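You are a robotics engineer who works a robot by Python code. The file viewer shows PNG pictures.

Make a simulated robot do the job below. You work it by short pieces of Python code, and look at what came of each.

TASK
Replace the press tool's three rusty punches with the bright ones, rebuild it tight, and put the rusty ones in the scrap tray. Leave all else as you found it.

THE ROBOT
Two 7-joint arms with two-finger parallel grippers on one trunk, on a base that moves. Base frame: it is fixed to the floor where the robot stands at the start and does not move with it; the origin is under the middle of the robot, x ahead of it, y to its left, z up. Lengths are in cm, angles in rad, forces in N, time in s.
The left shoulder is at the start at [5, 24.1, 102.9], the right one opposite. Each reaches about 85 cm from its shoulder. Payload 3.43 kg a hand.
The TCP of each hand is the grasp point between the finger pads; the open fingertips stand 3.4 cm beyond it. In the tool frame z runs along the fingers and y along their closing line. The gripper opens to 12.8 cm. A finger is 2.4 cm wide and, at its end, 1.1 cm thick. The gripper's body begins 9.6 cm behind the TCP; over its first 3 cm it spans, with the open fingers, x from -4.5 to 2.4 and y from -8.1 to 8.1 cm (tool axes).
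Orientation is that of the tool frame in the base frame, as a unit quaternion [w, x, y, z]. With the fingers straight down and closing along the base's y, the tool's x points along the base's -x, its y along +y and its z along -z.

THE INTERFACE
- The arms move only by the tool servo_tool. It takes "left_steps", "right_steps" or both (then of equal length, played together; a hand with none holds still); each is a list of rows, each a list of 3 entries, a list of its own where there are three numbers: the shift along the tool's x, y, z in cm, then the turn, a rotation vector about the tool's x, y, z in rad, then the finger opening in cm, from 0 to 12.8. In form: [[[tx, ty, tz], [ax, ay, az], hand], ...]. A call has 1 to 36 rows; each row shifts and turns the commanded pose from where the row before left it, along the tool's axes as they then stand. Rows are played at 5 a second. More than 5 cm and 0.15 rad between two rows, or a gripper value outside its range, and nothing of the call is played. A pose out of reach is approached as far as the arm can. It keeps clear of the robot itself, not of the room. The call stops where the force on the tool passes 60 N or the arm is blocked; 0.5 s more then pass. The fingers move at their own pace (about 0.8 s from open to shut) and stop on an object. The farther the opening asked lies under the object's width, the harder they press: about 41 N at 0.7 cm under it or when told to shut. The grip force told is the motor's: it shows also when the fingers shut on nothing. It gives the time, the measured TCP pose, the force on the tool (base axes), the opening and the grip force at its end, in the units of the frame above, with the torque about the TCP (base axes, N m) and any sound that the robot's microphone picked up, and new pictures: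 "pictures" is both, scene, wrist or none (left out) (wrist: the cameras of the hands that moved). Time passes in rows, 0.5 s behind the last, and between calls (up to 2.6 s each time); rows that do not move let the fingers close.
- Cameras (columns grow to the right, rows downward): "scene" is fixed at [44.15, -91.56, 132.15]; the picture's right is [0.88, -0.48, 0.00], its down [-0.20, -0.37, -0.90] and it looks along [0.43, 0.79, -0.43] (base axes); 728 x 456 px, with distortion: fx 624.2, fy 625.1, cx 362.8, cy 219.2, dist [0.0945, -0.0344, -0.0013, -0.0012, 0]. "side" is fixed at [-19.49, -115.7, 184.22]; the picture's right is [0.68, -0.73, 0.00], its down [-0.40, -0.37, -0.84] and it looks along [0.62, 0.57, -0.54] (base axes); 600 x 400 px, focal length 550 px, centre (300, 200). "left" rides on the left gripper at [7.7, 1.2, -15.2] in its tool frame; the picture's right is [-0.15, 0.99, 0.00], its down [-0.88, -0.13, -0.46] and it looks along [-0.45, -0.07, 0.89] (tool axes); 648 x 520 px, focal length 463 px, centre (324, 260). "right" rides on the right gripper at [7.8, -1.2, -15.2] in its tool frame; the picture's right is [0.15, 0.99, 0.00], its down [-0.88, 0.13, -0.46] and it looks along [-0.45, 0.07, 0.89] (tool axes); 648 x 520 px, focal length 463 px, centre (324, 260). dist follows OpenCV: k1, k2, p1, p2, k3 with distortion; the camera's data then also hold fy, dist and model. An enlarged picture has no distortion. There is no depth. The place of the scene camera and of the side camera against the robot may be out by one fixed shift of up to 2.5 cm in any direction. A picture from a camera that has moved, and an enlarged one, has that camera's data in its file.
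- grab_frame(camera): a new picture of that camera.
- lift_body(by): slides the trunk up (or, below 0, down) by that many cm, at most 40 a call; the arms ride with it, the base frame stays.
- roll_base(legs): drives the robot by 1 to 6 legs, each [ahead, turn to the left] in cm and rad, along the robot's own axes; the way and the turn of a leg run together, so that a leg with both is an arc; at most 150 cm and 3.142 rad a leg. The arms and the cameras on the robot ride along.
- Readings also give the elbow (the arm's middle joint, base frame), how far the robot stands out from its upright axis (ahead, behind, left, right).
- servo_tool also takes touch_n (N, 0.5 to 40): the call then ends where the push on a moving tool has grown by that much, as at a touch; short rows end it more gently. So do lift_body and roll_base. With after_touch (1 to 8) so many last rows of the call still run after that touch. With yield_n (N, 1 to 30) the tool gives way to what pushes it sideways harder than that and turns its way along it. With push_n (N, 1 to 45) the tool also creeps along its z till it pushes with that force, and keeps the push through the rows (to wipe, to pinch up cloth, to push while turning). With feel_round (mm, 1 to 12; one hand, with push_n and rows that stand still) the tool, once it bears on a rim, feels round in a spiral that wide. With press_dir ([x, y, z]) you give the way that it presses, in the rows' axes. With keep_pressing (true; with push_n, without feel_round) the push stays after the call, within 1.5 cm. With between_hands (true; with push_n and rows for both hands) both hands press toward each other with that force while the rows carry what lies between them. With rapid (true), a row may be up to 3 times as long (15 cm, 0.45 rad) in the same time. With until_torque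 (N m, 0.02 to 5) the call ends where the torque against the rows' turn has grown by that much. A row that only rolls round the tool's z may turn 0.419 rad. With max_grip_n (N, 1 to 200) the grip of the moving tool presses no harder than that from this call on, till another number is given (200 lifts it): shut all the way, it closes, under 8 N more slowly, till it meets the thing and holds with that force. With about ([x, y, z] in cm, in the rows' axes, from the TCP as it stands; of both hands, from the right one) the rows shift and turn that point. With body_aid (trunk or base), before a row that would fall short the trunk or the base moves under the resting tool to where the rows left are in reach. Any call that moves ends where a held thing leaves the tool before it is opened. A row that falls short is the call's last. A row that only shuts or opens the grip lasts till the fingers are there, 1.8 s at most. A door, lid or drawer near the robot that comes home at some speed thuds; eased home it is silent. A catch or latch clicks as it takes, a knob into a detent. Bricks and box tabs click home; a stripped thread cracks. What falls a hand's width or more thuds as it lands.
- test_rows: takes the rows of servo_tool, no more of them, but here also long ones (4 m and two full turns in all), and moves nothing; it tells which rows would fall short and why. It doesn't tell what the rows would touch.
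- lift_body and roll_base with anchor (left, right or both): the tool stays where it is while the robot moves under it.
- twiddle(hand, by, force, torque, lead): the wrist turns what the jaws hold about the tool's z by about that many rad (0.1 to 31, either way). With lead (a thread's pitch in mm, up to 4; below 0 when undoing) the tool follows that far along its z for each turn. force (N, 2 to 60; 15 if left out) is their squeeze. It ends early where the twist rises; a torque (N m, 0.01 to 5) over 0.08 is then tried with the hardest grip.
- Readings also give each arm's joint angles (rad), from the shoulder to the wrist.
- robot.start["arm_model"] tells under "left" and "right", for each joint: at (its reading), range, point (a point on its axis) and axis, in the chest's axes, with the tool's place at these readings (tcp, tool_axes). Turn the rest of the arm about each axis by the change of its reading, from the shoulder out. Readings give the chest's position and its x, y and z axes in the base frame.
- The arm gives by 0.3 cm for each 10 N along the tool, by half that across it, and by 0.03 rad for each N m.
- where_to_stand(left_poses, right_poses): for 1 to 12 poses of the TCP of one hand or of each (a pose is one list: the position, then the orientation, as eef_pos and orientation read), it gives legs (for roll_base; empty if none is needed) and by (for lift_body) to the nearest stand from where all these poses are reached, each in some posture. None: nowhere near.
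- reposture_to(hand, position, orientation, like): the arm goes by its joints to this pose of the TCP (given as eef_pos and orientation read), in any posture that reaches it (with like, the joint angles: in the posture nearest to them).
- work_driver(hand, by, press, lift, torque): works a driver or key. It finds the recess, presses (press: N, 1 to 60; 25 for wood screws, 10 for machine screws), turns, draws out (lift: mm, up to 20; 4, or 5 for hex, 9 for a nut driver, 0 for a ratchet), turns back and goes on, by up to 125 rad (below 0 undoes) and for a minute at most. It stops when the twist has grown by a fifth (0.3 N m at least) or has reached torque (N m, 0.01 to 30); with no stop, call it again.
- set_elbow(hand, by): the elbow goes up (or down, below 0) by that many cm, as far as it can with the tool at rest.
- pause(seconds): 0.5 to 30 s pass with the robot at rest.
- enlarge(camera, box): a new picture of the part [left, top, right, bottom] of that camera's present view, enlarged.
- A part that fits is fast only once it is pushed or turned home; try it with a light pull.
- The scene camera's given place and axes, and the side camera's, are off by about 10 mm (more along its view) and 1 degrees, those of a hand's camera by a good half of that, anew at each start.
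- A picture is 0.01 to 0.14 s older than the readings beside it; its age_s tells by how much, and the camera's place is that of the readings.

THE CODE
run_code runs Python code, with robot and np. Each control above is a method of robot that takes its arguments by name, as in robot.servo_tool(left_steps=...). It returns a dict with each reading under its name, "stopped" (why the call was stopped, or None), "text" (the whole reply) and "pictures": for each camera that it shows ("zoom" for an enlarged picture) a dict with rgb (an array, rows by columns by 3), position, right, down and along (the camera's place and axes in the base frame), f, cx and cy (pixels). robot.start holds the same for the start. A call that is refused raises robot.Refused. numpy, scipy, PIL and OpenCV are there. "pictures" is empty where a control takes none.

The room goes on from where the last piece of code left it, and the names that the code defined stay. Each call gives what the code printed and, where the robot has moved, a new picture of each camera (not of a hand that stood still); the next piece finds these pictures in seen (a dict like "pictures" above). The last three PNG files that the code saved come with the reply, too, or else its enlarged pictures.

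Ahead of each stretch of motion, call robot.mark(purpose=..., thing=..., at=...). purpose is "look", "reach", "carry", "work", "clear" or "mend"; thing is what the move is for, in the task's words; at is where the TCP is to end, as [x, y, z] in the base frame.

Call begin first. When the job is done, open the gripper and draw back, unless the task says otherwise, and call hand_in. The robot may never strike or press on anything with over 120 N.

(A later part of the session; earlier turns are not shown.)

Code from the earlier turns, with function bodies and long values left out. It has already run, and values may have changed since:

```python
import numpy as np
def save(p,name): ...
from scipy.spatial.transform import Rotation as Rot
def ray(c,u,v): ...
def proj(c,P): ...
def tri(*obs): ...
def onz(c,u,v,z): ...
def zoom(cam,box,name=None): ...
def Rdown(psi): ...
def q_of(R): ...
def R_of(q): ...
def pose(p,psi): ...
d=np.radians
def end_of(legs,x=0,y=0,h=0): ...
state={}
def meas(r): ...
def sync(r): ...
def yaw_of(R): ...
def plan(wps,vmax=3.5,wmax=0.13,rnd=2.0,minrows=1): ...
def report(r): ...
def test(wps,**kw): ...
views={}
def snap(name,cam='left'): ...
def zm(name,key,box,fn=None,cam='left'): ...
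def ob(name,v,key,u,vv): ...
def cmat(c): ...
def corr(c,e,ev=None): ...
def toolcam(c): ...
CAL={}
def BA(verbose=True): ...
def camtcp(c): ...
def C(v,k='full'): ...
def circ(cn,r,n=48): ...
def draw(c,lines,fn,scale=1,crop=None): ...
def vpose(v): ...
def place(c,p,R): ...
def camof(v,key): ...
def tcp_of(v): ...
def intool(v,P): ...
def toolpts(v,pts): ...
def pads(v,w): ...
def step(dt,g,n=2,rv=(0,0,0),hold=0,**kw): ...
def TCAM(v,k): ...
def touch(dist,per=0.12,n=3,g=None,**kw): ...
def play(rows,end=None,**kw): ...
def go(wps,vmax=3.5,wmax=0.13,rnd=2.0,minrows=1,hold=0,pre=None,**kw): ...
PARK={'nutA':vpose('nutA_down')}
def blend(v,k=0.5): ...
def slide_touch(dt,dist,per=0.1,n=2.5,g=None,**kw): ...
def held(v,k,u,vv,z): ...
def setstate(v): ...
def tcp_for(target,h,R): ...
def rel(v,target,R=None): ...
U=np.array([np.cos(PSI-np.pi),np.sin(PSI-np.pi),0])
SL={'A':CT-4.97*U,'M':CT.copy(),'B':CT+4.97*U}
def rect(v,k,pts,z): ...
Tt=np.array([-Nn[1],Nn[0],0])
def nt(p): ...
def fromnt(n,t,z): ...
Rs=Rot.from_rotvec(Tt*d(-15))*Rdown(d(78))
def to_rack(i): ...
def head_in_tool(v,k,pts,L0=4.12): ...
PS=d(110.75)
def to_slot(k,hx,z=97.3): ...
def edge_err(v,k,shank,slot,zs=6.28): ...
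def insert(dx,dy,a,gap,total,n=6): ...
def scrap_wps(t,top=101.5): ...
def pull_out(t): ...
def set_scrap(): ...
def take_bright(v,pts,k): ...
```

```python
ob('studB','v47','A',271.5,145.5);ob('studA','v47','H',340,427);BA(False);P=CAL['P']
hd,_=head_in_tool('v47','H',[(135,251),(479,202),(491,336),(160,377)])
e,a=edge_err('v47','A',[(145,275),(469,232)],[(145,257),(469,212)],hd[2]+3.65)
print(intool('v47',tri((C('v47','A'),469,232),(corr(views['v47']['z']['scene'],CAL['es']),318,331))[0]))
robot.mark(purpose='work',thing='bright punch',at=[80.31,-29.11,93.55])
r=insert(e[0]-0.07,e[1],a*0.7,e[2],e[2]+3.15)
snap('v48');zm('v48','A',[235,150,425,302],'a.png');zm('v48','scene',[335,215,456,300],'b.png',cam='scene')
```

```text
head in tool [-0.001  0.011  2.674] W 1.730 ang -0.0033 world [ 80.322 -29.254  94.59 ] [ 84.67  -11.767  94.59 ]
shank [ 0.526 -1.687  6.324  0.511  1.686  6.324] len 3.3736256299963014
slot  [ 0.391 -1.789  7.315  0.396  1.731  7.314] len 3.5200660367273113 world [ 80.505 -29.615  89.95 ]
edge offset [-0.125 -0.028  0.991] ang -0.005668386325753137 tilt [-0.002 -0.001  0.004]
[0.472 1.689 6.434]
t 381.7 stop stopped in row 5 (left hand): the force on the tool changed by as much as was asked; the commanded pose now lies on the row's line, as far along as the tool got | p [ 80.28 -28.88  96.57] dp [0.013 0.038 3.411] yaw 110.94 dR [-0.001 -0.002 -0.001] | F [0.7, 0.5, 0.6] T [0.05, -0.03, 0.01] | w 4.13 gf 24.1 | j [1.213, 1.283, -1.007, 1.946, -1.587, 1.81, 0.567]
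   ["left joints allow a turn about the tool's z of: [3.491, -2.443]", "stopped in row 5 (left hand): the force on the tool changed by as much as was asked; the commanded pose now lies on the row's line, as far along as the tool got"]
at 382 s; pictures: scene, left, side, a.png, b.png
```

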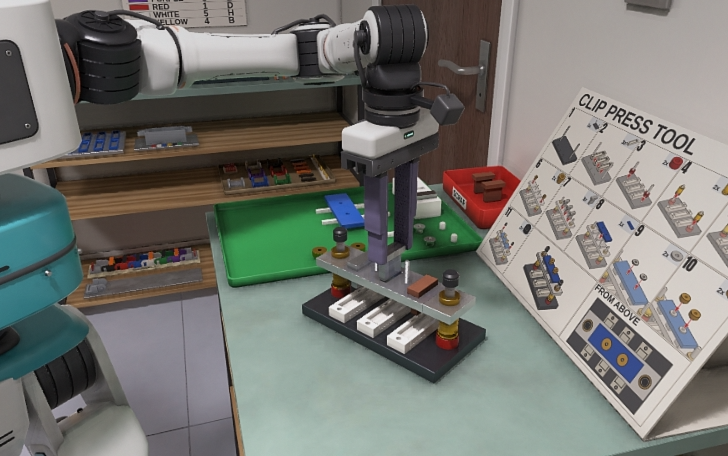

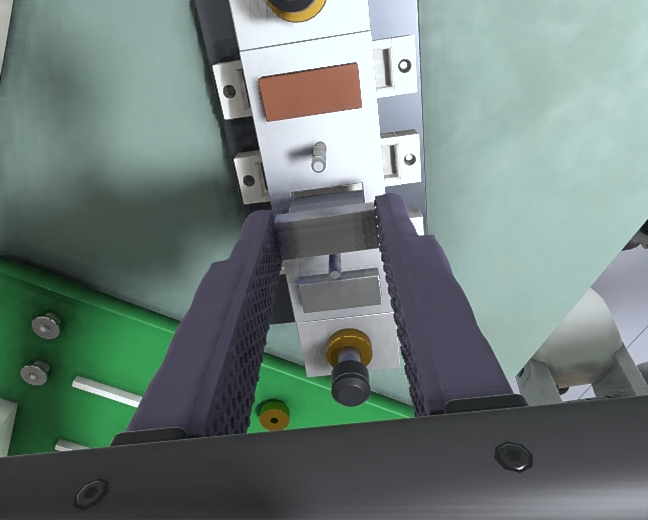

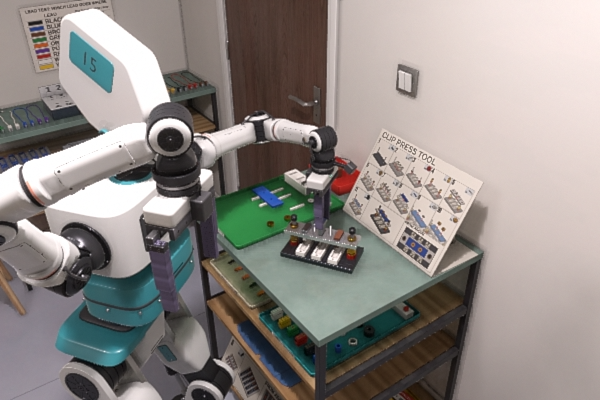

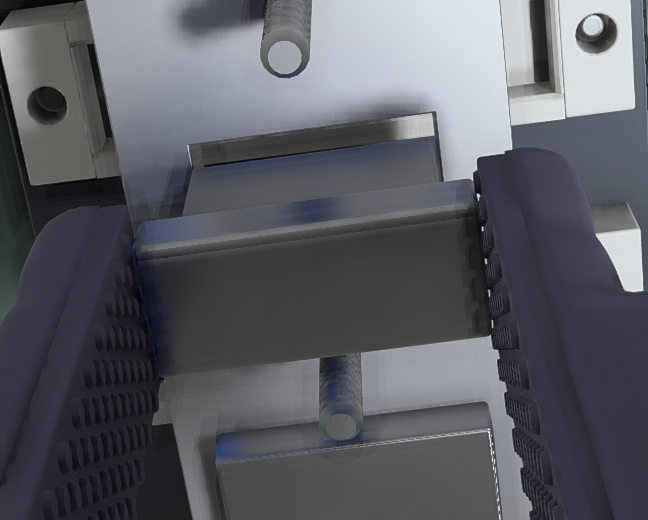

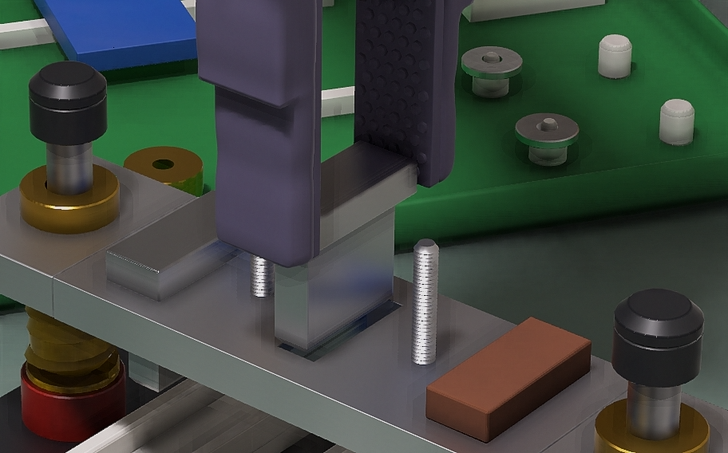

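```python
ob('studB','v48','A',284.5,57.5);ob('studA','v48','A',341.5,426);zm('v48','E',[260,140,400,252],'a.png');BA(False);P=CAL['P']
e,a=edge_err('v48','A',[(190,169),(432,137)],[(188,145),(436,112)],6.40)
print(tcp_of('v47')[0],views['v47']['cmd'][0],tcp_of('v48')[0],state['p'])
cS=corr(views['v48']['z']['scene'],CAL['es'])
print(intool('v48',tri((C('v48','A'),432,137),(cS,308,350))[0]),[onz(cS,u,v,89.95) for u,v in((275,340),(308,353),(394,298),(277,348),(310,361),(401,305))])
```

```text
shank [ 0.501 -1.728  6.4    0.485  1.704  6.4  ] len 3.432093289878975
slot  [ 0.772 -1.727  6.655  0.754  1.805  6.653] len 3.532957459268044 world [ 80.502 -29.602  89.95 ]
edge offset [0.27  0.051 0.254] ang 0.00020409692198269762 tilt [-0.001 -0.001  0.004]
[ 80.33  -29.244  97.264] [ 80.31 -29.11  97.3 ] [ 80.259 -28.868  96.603] [ 80.267 -28.918  96.571]
[0.481 1.698 6.461] [array([ 78.561, -28.889,  89.95 ]), array([ 78.953, -29.798,  89.95 ]), array([ 82.127, -28.582,  89.95 ]), array([ 78.418, -29.235,  89.95 ]), array([ 78.809, -30.139,  89.95 ]), array([ 82.099, -28.956,  89.95 ])]
at 382 s; pictures: a.png
```

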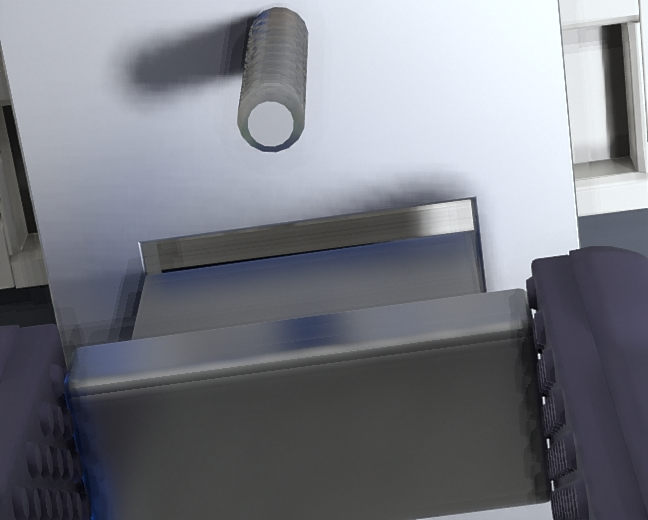

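```python
robot.mark(purpose='mend',thing='bright punch',at=[80.31,-29.1,93.6])
r=step([0.19,0.035,0],0,n=2,hold=1)
snap('v49');zm('v49','E',[260,140,400,252],'a.png')
```

```text
t 382.6 stop None | p [ 80.29 -28.9   96.67] dp [-0.013  0.207  0.099] yaw 110.94 dR [-0.    -0.    -0.001] | F [0.5, 0.1, -1.2] T [0.0, 0.02, -0.02] | w 4.13 gf 23.6 | j [1.213, 1.278, -1.007, 1.941, -1.587, 1.812, 0.567]
   ["left joints allow a turn about the tool's z of: [3.491, -2.443]"]
at 383 s; pictures: scene, side, a.png
```

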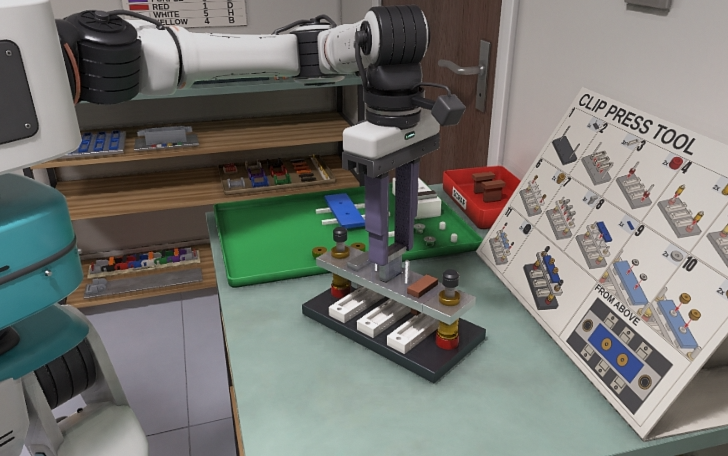

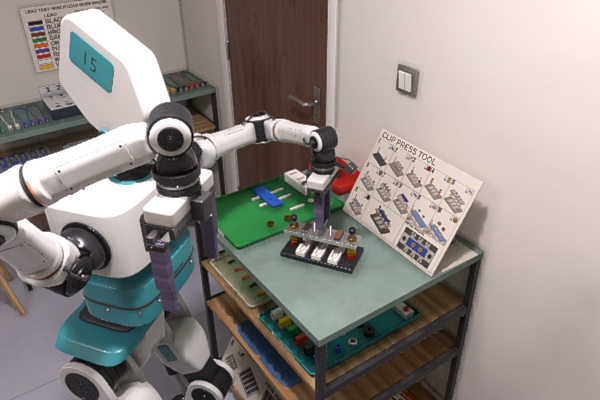

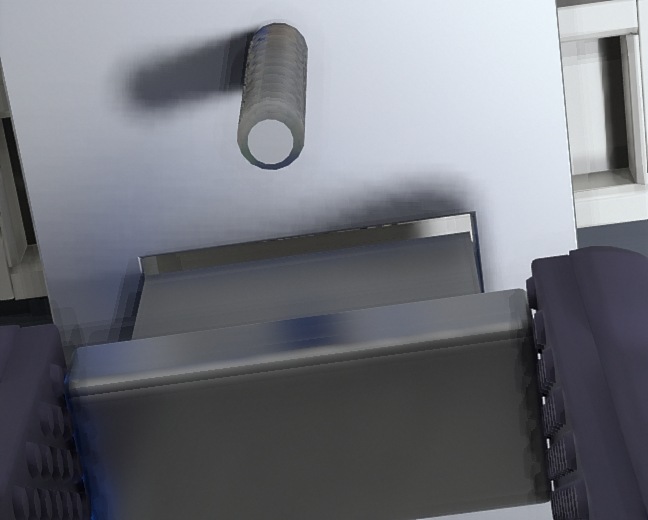

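```python
robot.mark(purpose='work',thing='bright punch',at=[80.31,-29.1,93.6])
r=insert(0.0,0.0,0.0,0.2,3.35)
snap('v50');zm('v50','A',[235,150,425,302],'a.png');zm('v50','scene',[335,215,456,300],'b.png',cam='scene')
```

```text
t 387.2 stop stopped in row 20 (left hand): the force on the tool changed by as much as was asked; the commanded pose now lies on the row's line, as far along as the tool got | p [ 80.34 -29.06  93.53] dp [0.037 0.047 0.309] yaw 110.94 dR [-0.    -0.    -0.001] | F [0.9, -0.2, 0.1] T [0.02, -0.04, 0.01] | w 4.13 gf 24.1 | j [1.15, 1.286, -1.035, 1.95, -1.632, 1.733, 0.562]
   ["left joints allow a turn about the tool's z of: [3.491, -2.443]", "stopped in row 20 (left hand): the force on the tool changed by as much as was asked; the commanded pose now lies on the row's line, as far along as the tool got"]
at 387 s; pictures: scene, left, side, a.png, b.png
```

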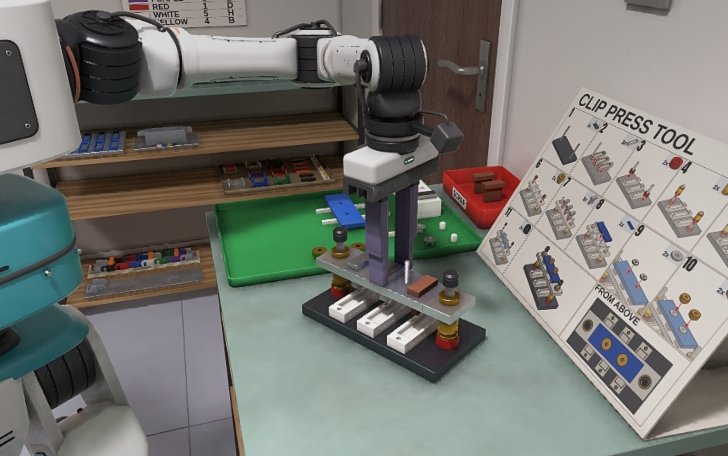

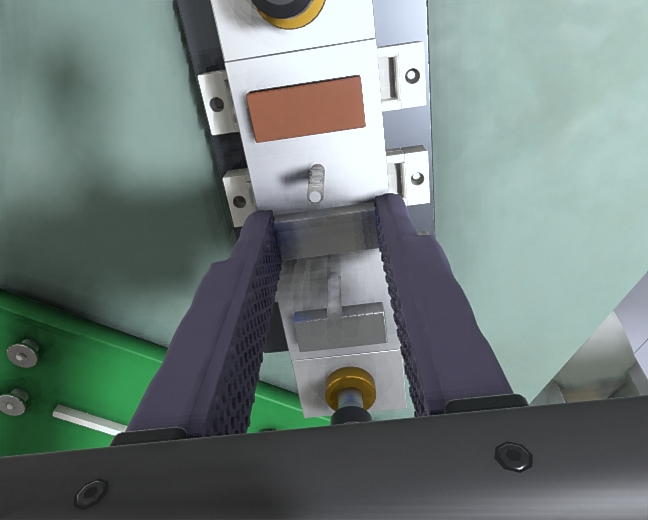

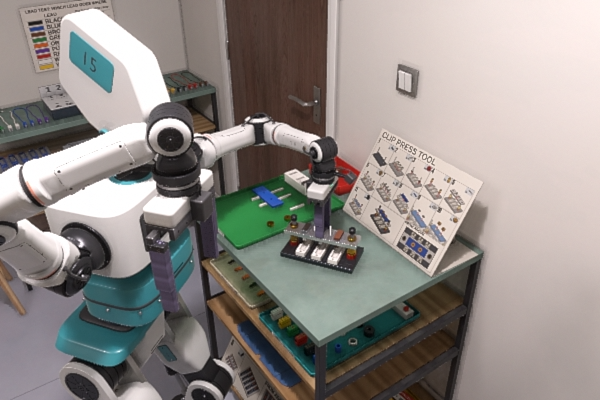

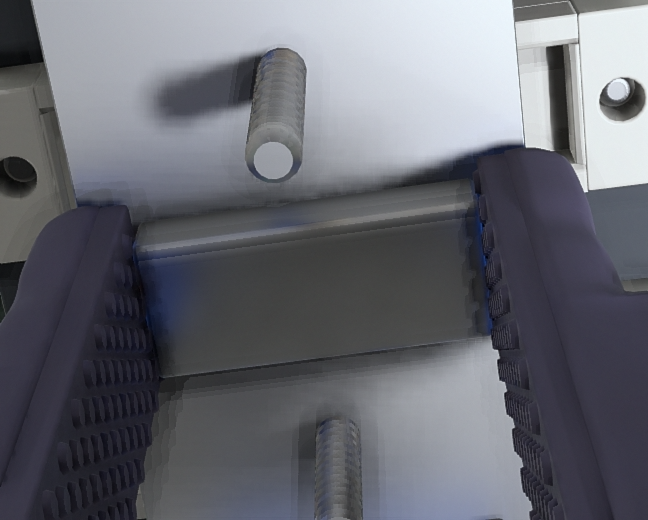

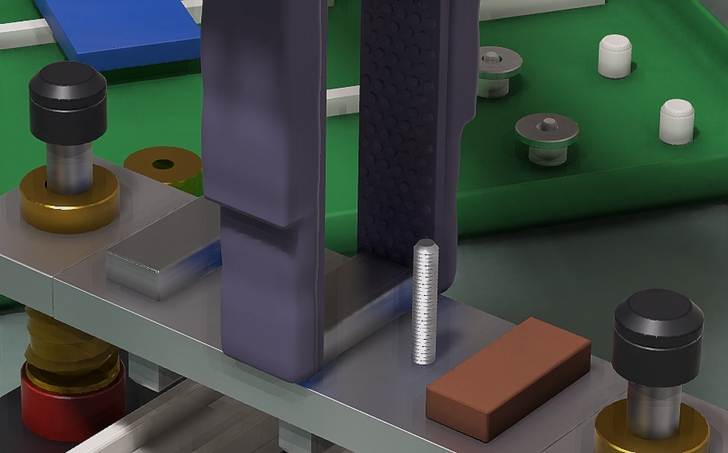

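```python
t=SL['B']
robot.mark(purpose='reach',thing='rusty punch',at=[t[0],t[1],93.58])
p=state['p']
r=go([(p+[0,0,1.3]+U*0.8,None,5.3),([t[0],t[1],94.9]-U*0.8,Rdown(PS),5.3),([t[0],t[1],93.6],None,5.3)],pre=5.3,vmax=1.6,rnd=1.0,hold=1)
snap('v51');zm('v51','A',[235,150,425,302],'a.png');zm('v51','prev',[250,260,440,412],'c.png')
```

```text
t 389.4 stop None | p [ 82.17 -33.68  93.67] dp [0.11 0.08 0.07] yaw 110.94 dR [0.002 0.003 0.003] | F [1.0, 0.3, -0.7] T [0.0, 0.01, 0.02] | w 5.32 gf 0.0 | j [1.196, 1.127, -1.042, 1.747, -1.693, 1.782, 0.499]
   ["left joints allow a turn about the tool's z of: [3.491, -2.443]"]
at 389 s; pictures: scene, left, side, a.png, c.png
```

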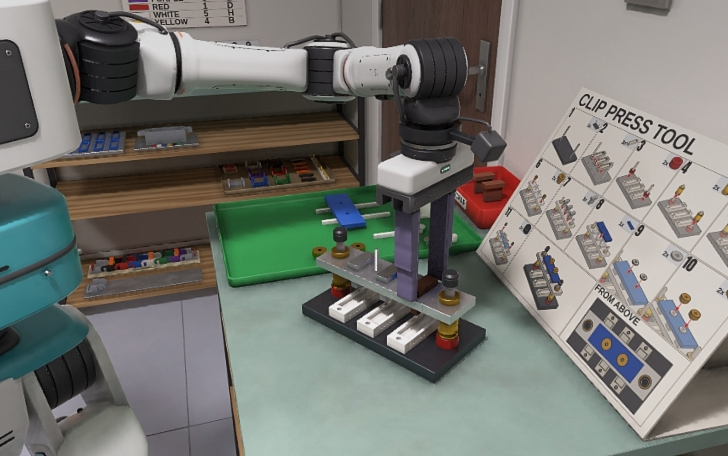

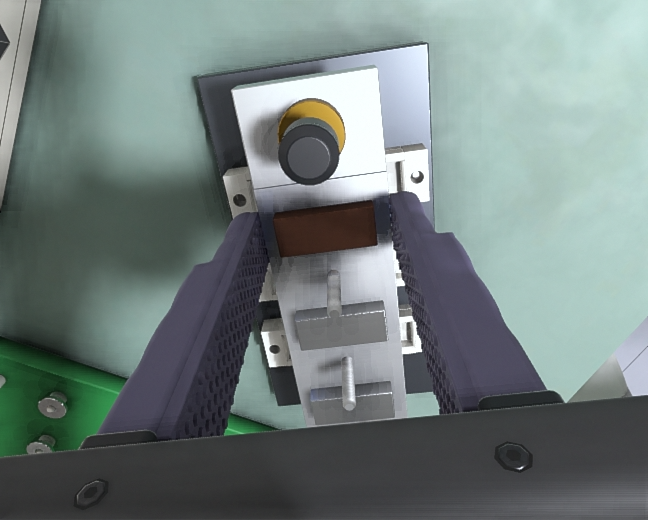

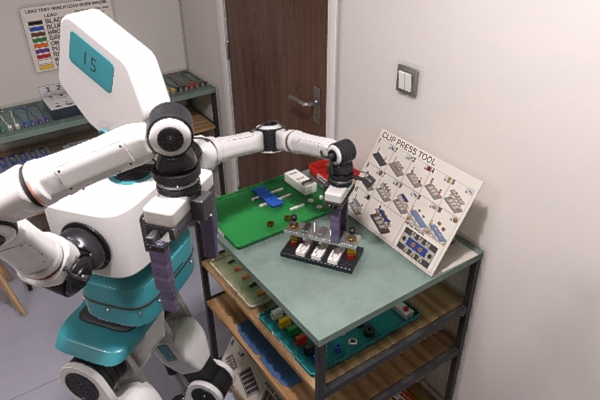

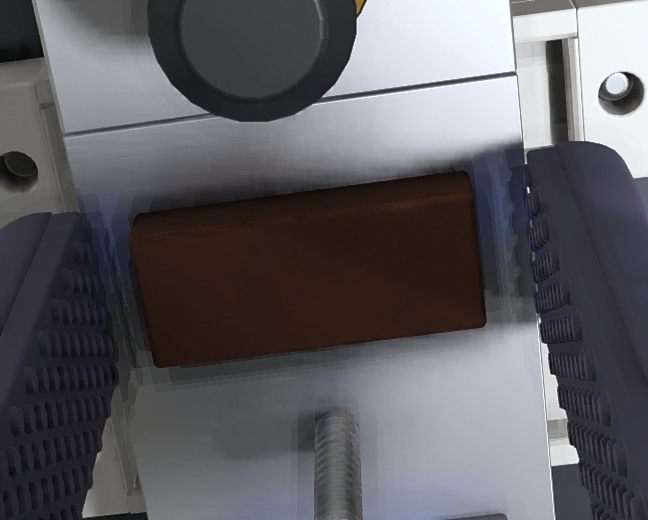

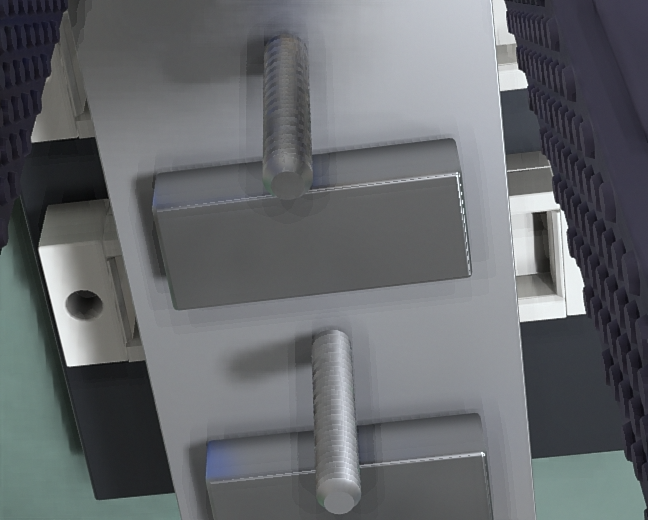

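```python
pull_out(17.5)
snap('v52');zm('v52','A',[260,140,400,252],'c.png')
r=go(scrap_wps(17.5),rnd=2.5)
assert not r['stopped']
set_scrap()
r=to_rack(1)
snap('v53');zm('v53','A',[235,150,425,302],'a.png');zm('v53','scene',[410,150,530,235],'b.png',cam='scene')
```

```text
t 390.6 stop None | p [ 82.17 -33.67  93.67] dp [0.11 0.09 0.07] yaw 110.94 dR [0.001 0.004 0.003] | F [-0.2, 0.4, 0.9] T [0.02, 0.01, 0.03] | w 4.14 gf 24.1 | j [1.196, 1.127, -1.042, 1.747, -1.693, 1.782, 0.497]
   ["left joints allow a turn about the tool's z of: [3.491, -2.443]"]
t 392.9 stop None | p [ 81.99 -33.61  97.52] dp [-0.07  0.15  0.12] yaw 110.94 dR [0.001 0.004 0.003] | F [0.5, 0.2, -1.0] T [0.03, 0.02, 0.0] | w 4.16 gf 23.6 | j [1.267, 1.115, -1.009, 1.74, -1.655, 1.876, 0.508]
   ["left joints allow a turn about the tool's z of: [3.491, -2.443]"]
t 396.7 stop None | p [115.65  -6.78  90.19] dp [ 0.123  0.089 -0.11 ] yaw 78.32 dR [ 0.004 -0.001  0.006] | F [-0.6, 0.0, -0.5] T [-0.02, 0.0, 0.04] | w 4.16 gf 24.1 | j [1.136, 1.545, -1.22, 0.932, -1.621, 1.25, -1.23]
   ["left joints allow a turn about the tool's z of: [1.745, -4.189]"]
t 398.7 stop stopped in row 7 (left hand): the force on the tool changed by as much as was asked; the commanded pose now lies on the row's line, as far along as the tool got | p [115.8   -6.82  89.25] dp [-0.233  0.158  0.882] yaw 78.32 dR [ 0.004 -0.001  0.006] | F [0.0, -0.3, 0.0] T [-0.02, 0.03, -0.01] | w 4.16 gf 24.0 | j [1.117, 1.531, -1.23, 0.908, -1.604, 1.223, -1.241]
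   ["left joints allow a turn about the tool's z of: [1.745, -4.189]", "stopped in row 7 (left hand): the force on the tool changed by as much as was asked; the commanded pose now lies on the row's line, as far along as the tool got"]
t 400.2 stop None | p [114.86  -6.51  92.21] dp [-0.181  0.255  0.055] yaw 78.48 dR [ 0.004 -0.001  0.009] | F [1.1, 0.5, 0.6] T [-0.02, 0.0, -0.02] | w 6.04 gf 0.1 | j [1.152, 1.578, -1.185, 0.984, -1.646, 1.3, -1.211]
   ["left joints allow a turn about the tool's z of: [1.745, -4.189]"]
t 402.2 stop None | p [104.1   -1.21  90.37] dp [-0.044  0.079 -0.05 ] yaw 78.14 dR [0.007 0.003 0.004] | F [0.5, 0.2, -0.1] T [0.02, 0.02, -0.03] | w 5.42 gf 0.1 | j [1.084, 1.824, -1.314, 1.307, -1.4, 1.4, -1.155]
   ["left joints allow a turn about the tool's z of: [1.745, -4.189]"]
at 402 s; pictures: scene, left, side, c.png, a.png, b.png
```

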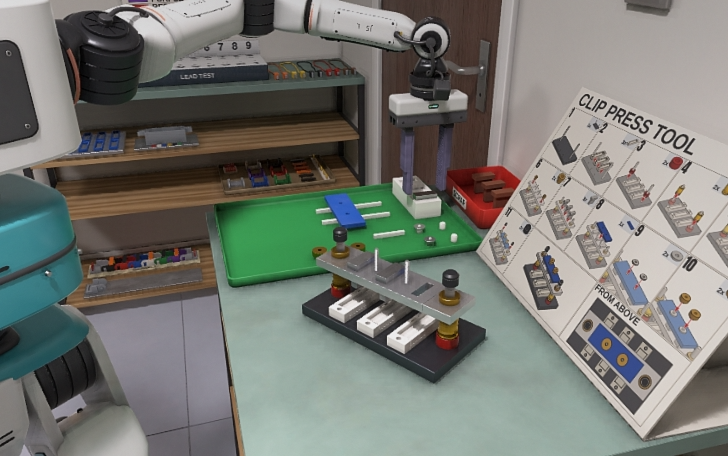

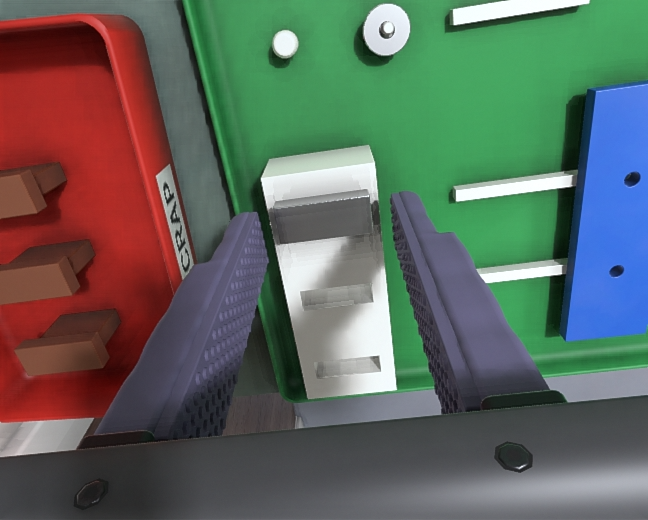

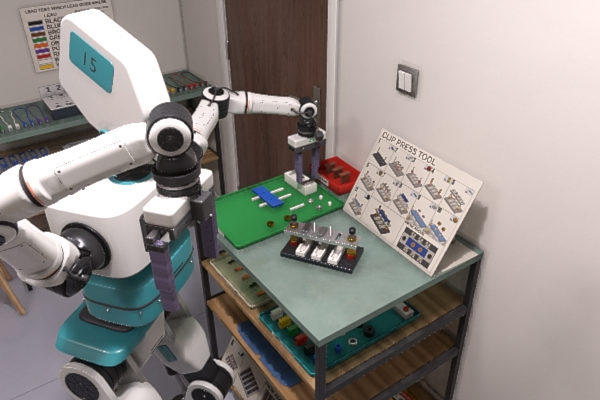

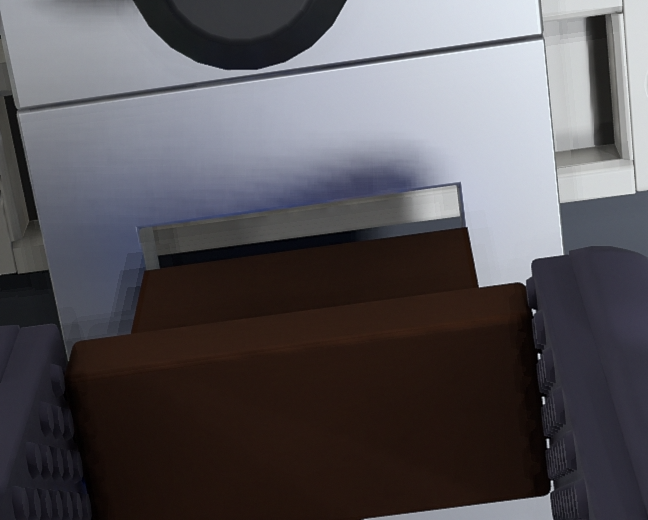

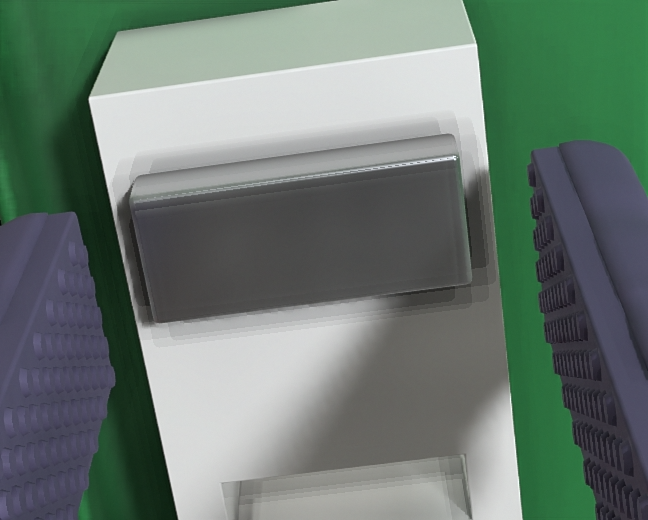

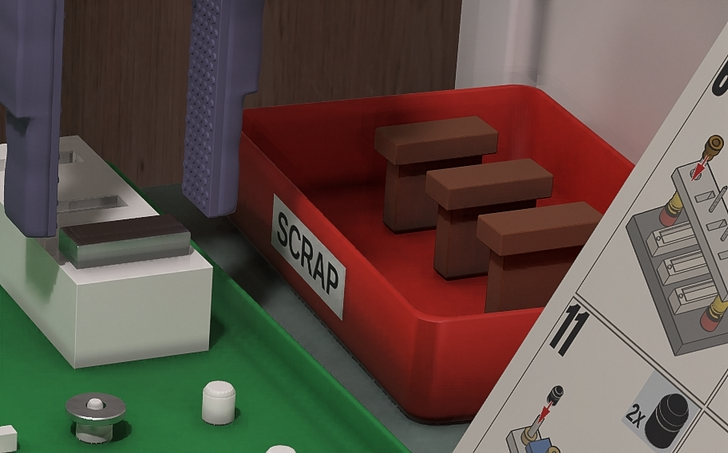

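```python
take_bright('v53',[(130,203),(459,155),(472,285),(155,324)],'B')
def go_slow_end(wps,tail=0.6,n=4,**kw):
    """flowing path whose last few millimetres are taken slowly, so that the arm settles"""
    pe,Re,ge=wps[-1];w=wps[:-1]+[(np.array(pe)+[0,0,tail],Re,ge)]
    rows,end=plan(w,rnd=kw.pop('rnd',2.0),vmax=kw.pop('vmax',3.5))
    dt=end[1].inv().apply([0,0,-tail/n]).tolist()
    rows+=[[dt,[0,0,0],end[2]]]*n
    return play(rows,(np.array(pe,float),end[1],end[2]),**kw)
p=state['p'];t=SL['B']-Rdown(PS).apply([0.03,0,0])
r=go_slow_end([([p[0],p[1],96.5],None,0),([t[0]+3,t[1]+3,102.3],Rdown(PS-0.03),0),([t[0],t[1],101.8],Rdown(PS),0),([t[0],t[1],97.0],None,0)])
snap('v54');zm('v54','A',[260,140,400,252],'a.png');zm('v54','scene',[365,235,486,320],'b.png',cam='scene');zm('v54','H',[235,150,425,302],'c.png')
```

```text
head in tool [ 0.235 -0.117  3.733] W 1.719 ang -0.0019 world [104.135  -1.373  86.597] [102.109  20.487  86.597]
t 403.4 stop None | p [104.19  -1.34  89.19] dp [-0.025  0.174 -0.017] yaw 78.23 dR [0.004 0.001 0.004] | F [0.1, 0.0, -0.2] T [-0.02, 0.04, 0.02] | w 4.92 gf 0.2 | j [1.073, 1.812, -1.339, 1.302, -1.393, 1.365, -1.152]
   ["left joints allow a turn about the tool's z of: [1.745, -4.189]"]
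t 405.0 stop None | p [104.18  -1.34  89.19] dp [-0.035  0.174 -0.017] yaw 78.23 dR [0.004 0.001 0.004] | F [-0.3, -0.1, 0.7] T [-0.01, 0.0, 0.02] | w 4.15 gf 23.8 | j [1.073, 1.812, -1.339, 1.304, -1.393, 1.365, -1.152]
   ["left joints allow a turn about the tool's z of: [1.745, -4.189]"]
t 407.2 stop None | p [104.18  -1.4   92.54] dp [-0.035  0.114  0.033] yaw 78.23 dR [0.004 0.001 0.004] | F [0.2, 1.2, -2.0] T [0.0, 0.01, 0.01] | w 4.13 gf 24.2 | j [1.143, 1.824, -1.285, 1.306, -1.438, 1.48, -1.145]
   ["left joints allow a turn about the tool's z of: [1.745, -4.189]"]
t 411.4 stop None | p [ 82.13 -33.64  97.09] dp [0.081 0.092 0.09 ] yaw 110.87 dR [0.003 0.001 0.002] | F [-0.6, -0.2, -1.8] T [0.0, 0.0, 0.01] | w 4.13 gf 24.1 | j [1.347, 1.136, -1.127, 1.737, -1.625, 1.824, 0.508]
   ["left joints allow a turn about the tool's z of: [3.491, -2.443]"]
at 411 s; pictures: scene, left, side, a.png, b.png, c.png
```

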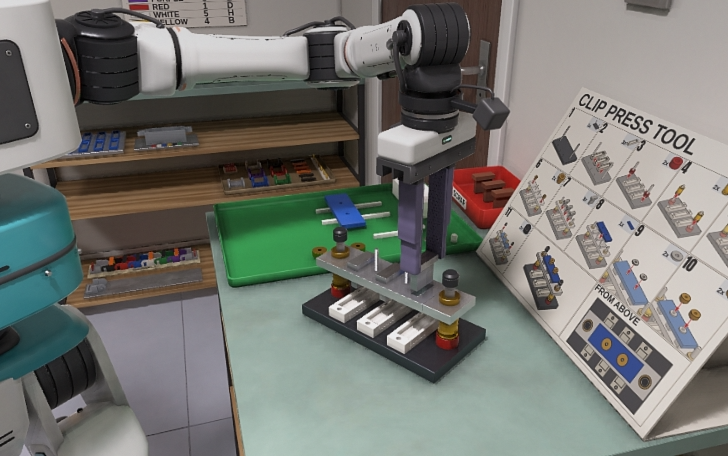

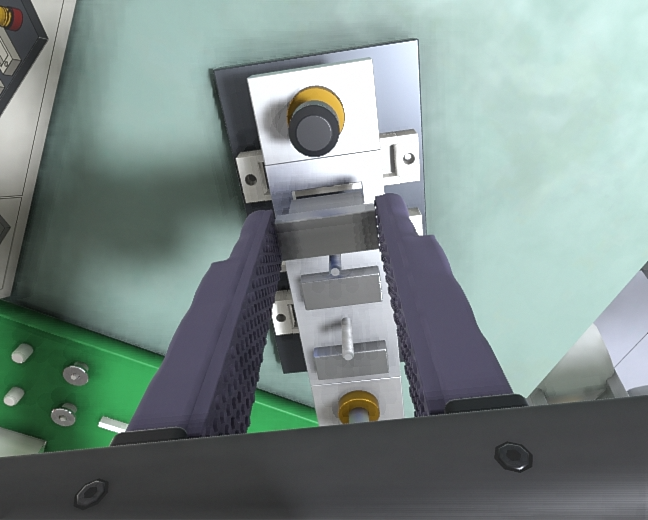

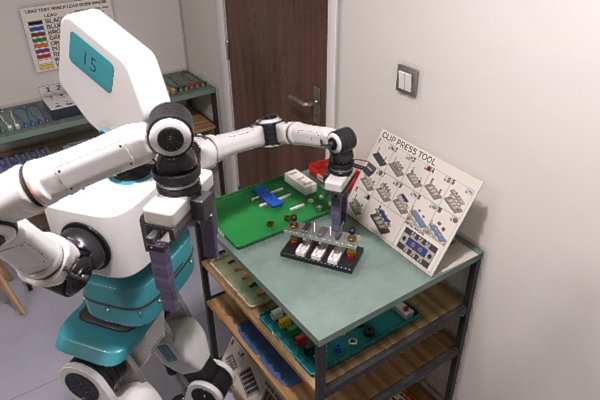

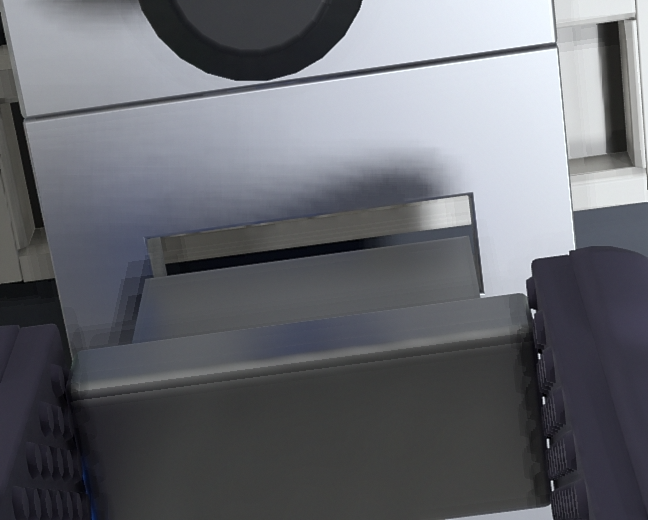

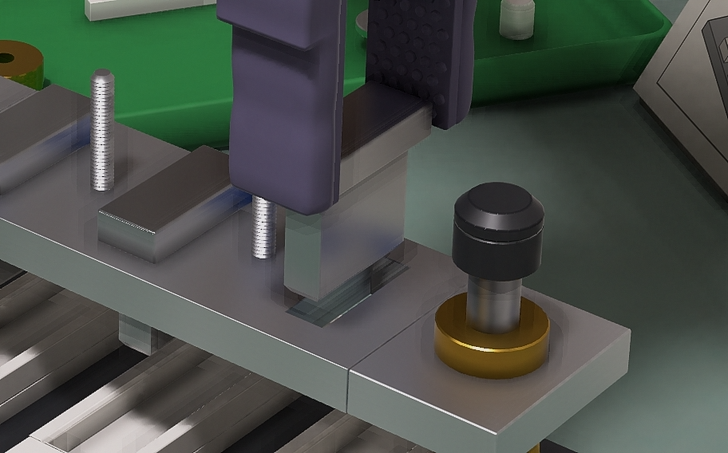

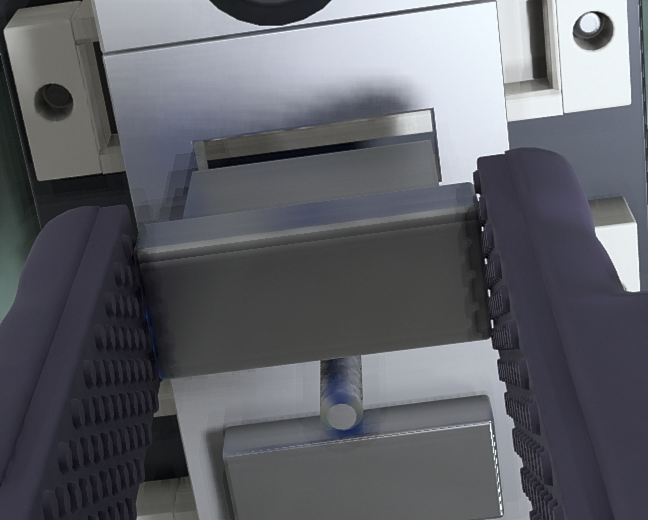

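```python
ob('studB','v54','H',342,416);BA(False);P=CAL['P']
hd,_=head_in_tool('v54','H',[(137,254),(479,206),(491,340),(161,380)])
cS=corr(views['v54']['z']['scene'],CAL['es'])
q=intool('v54',tri((C('v54','A'),468,236),(cS,320,299))[0]);print(q)
e,a=edge_err('v54','A',[(146,279),(468,236)],[(146,238),(473,192)],6.47)
print('dp',tcp_of('v54')[0]-state['p'],state['R'].inv().apply(tcp_of('v54')[0]-state['p']))
print([onz(cS,u,v,89.95) for u,v in((285,312),(322,326),(409,269))],tcp_of('v54')[0]+tcp_of('v54')[1].apply(q))
```

```text
head in tool [-0.075  0.009  2.737] W 1.740 ang -0.0010 world [ 82.035 -33.579  94.32 ] [ 87.252 -15.637  94.32 ]
[0.446 1.667 6.447]
shank [ 0.431 -1.705  6.47   0.42   1.674  6.47 ] len 3.3798391992435697
slot  [ 0.668 -1.712  7.104  0.677  1.792  7.105] len 3.504213878902981 world [ 82.268 -34.277  89.95 ]
edge offset [0.247 0.056 0.634] ang -0.005658443839294565 tilt [0.003 0.001 0.003]
dp [0.025 0.078 0.056] [-0.064 -0.051 -0.056]
[array([ 80.248, -33.874,  89.95 ]), array([ 80.671, -34.795,  89.95 ]), array([ 83.834, -33.704,  89.95 ])] [ 80.669 -34.647  90.609]
at 411 s; pictures: none, as the robot has not moved
```

```python
robot.mark(purpose='work',thing='bright punch',at=[82.06,-33.76,93.6])
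r=insert(0.145,0.035,-0.003,0.55,3.8)
snap('v55');zm('v55','A',[235,150,425,302],'a.png');zm('v55','scene',[365,235,486,320],'b.png',cam='scene')
```

```text
t 416.1 stop stopped in row 20 (left hand): the force on the tool changed by as much as was asked; the commanded pose now lies on the row's line, as far along as the tool got | p [ 82.24 -33.73  93.76] dp [0.172 0.15  0.56 ] yaw 110.87 dR [ 0.003  0.001 -0.001] | F [0.0, -1.0, 0.9] T [0.01, 0.0, 0.01] | w 4.13 gf 24.2 | j [1.278, 1.143, -1.152, 1.744, -1.662, 1.744, 0.503]
   ["left joints allow a turn about the tool's z of: [3.491, -2.443]", "stopped in row 20 (left hand): the force on the tool changed by as much as was asked; the commanded pose now lies on the row's line, as far along as the tool got"]
at 416 s; pictures: scene, left, side, a.png, b.png
```

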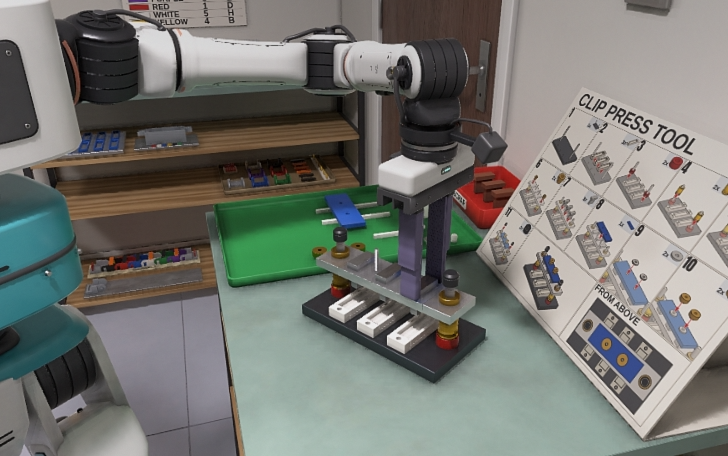

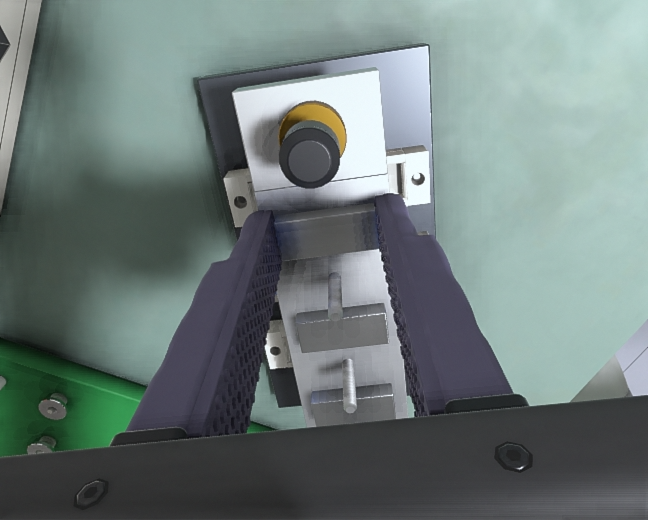

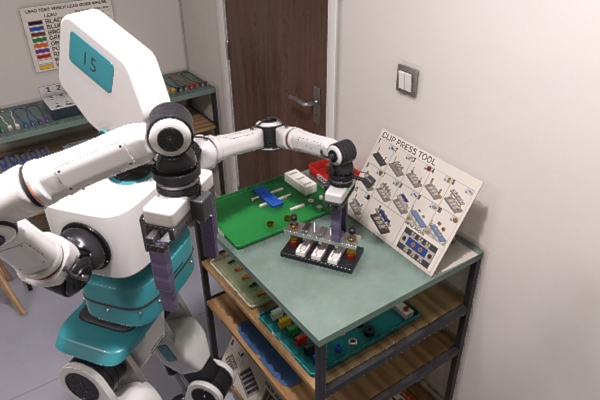

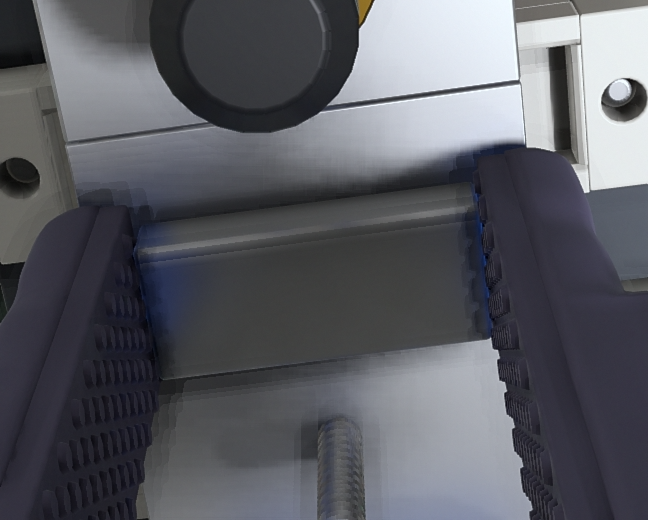

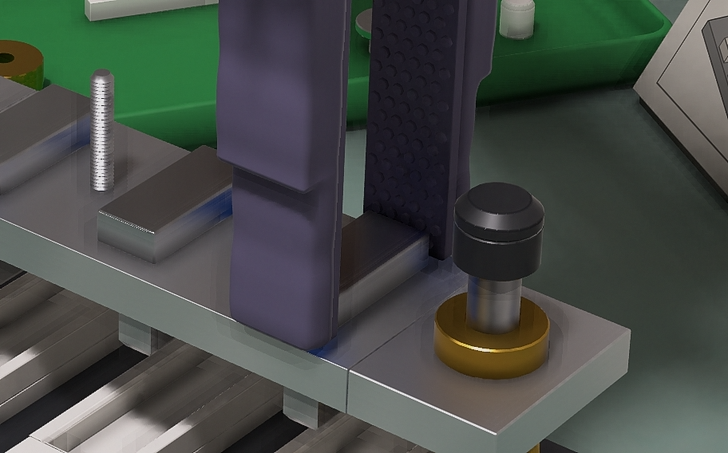

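```python
blend('v55',0.5)
pp=PARK['plate'][0]
robot.mark(purpose='reach',thing='blue clamp plate',at=pp.tolist())
p=state['p']
r=go([([p[0],p[1],99.8],None,5.4),([pp[0]-1,pp[1]-4,95],Rdown(d(80)),5.6),([pp[0],pp[1],90.5],Rdown(d(77.9)),5.6),([pp[0],pp[1],87.6],None,5.6)],pre=5.3,rnd=2.5,hold=1)
snap('v56');zm('v56','sB',[260,110,390,214],'a.png');zm('v56','sA',[270,230,400,334],'b.png');zm('v56','scene',[335,215,456,300],'c.png',cam='scene')
```

```text
t 420.8 stop None | p [90.56  5.3  87.47] dp [-0.143  0.034 -0.13 ] yaw 78.23 dR [-0.003  0.003  0.006] | F [0.2, -1.0, 0.7] T [0.01, 0.0, 0.01] | w 5.54 gf 0.1 | j [1.349, 2.269, -1.67, 1.915, -1.522, 1.269, -1.004]
   ["left joints allow a turn about the tool's z of: [1.92, -4.014]"]
at 421 s; pictures: scene, left, side, a.png, b.png, c.png
```

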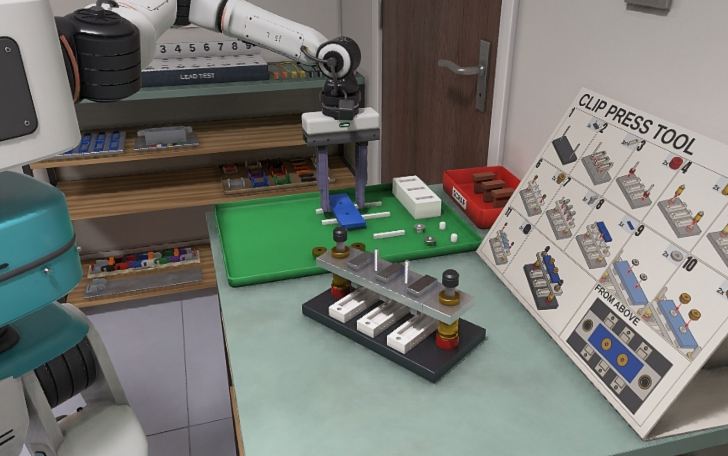

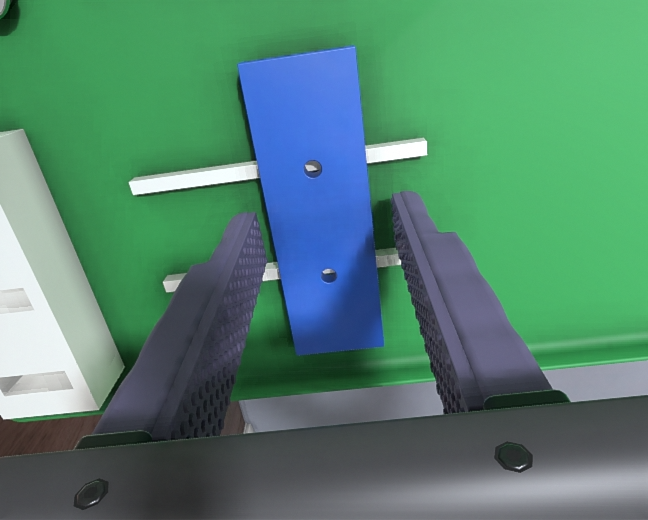

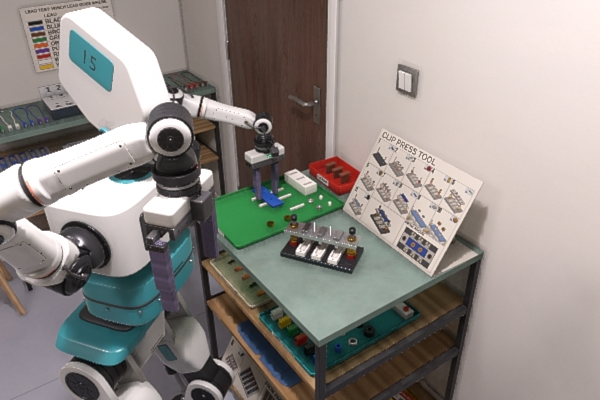

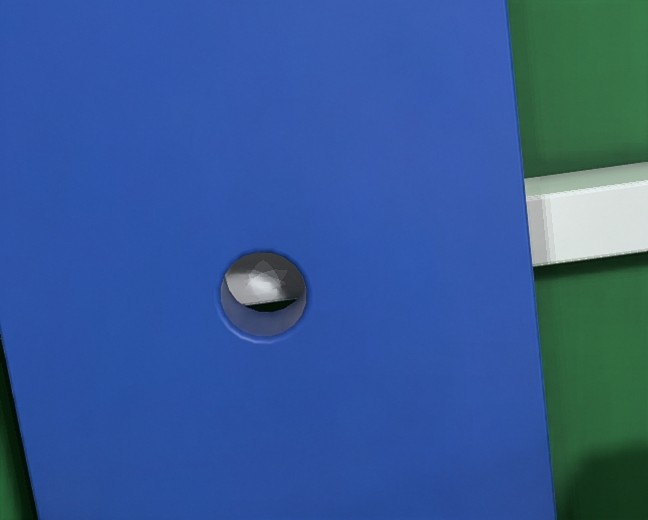

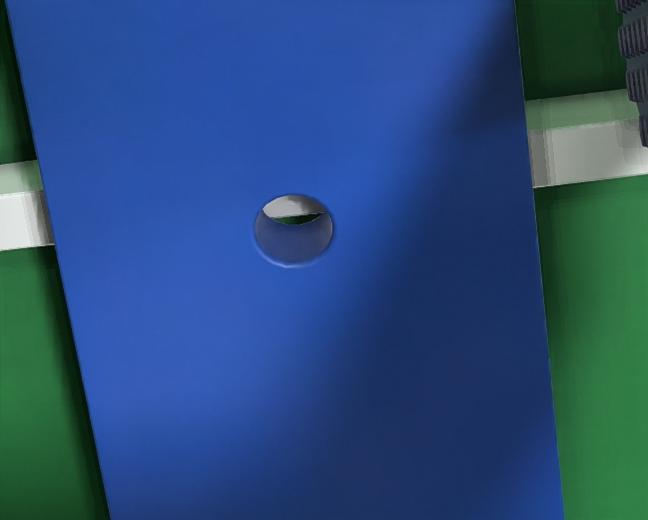

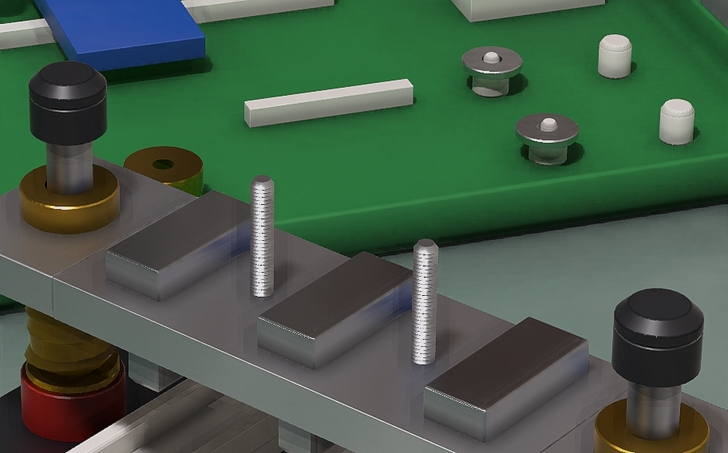

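```python
def holes_in_tool(v,b,a,sp=4.97):
    cb,ca=TCAM(v,'sB'),TCAM(v,'sA');z=3.0
    for _ in range(6):
        hb,ha=onz(cb,*b,z),onz(ca,*a,z);z=cb['position'][2]+(z-cb['position'][2])*sp/np.linalg.norm(hb-ha)
    print('holes',hb,ha,'ctr',(hb+ha)/2,'ang',np.arctan2(hb[1]-ha[1],hb[0]-ha[0]));return hb,ha
hb0,ha0=holes_in_tool('v29',(287.5,327),(323,231.5))
hb,ha=holes_in_tool('v56',(263.5,295),(294,230))
e=(hb+ha)/2;ang=np.arctan2(hb[1]-ha[1],hb[0]-ha[0]);dpt=state['R'].inv().apply(tcp_of('v56')[0]-state['p']);print(dpt)
c=e+0.5*dpt
r=step([c[0]-(hb0+ha0)[0]/2*0,c[1],c[2]-(hb0[2]+0.0)],5.2,n=3,rv=(0,0,ang))
r=step([0,0,0],0,n=1,hold=1,max_grip_n=25)
snap('v57');zm('v57','sB',[260,110,390,214],'a.png');zm('v57','sA',[270,240,400,344],'b.png')
```

```text
holes [2.615 0.015 2.54 ] [-2.355 -0.004  2.54 ] ctr [0.13  0.006 2.54 ] ang 0.0038900025867318346
holes [ 2.622 -0.206  3.509] [-2.348 -0.261  3.509] ctr [ 0.137 -0.234  3.509] ang 0.01121056137926913
[-0.054  0.266  0.222]
t 421.9 stop None | p [90.55  5.19 86.35] dp [-0.228  0.052 -0.171] yaw 77.25 dR [-0.003  0.    -0.   ] | F [-0.7, -0.5, 0.2] T [0.0, 0.03, 0.02] | w 5.23 gf 0.0 | j [1.349, 2.251, -1.705, 1.908, -1.534, 1.234, -1.012]
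   ["left joints allow a turn about the tool's z of: [1.92, -4.014]"]
t 423.3 stop None | p [90.56  5.19 86.36] dp [-0.218  0.052 -0.161] yaw 77.25 dR [-0.002 -0.001 -0.   ] | F [-0.8, 0.2, -0.2] T [-0.03, -0.03, -0.06] | w 4.36 gf 24.8 | j [1.349, 2.251, -1.707, 1.908, -1.534, 1.232, -1.012]
   ["left joints allow a turn about the tool's z of: [1.92, -4.014]"]
at 423 s; pictures: scene, left, side, a.png, b.png
```

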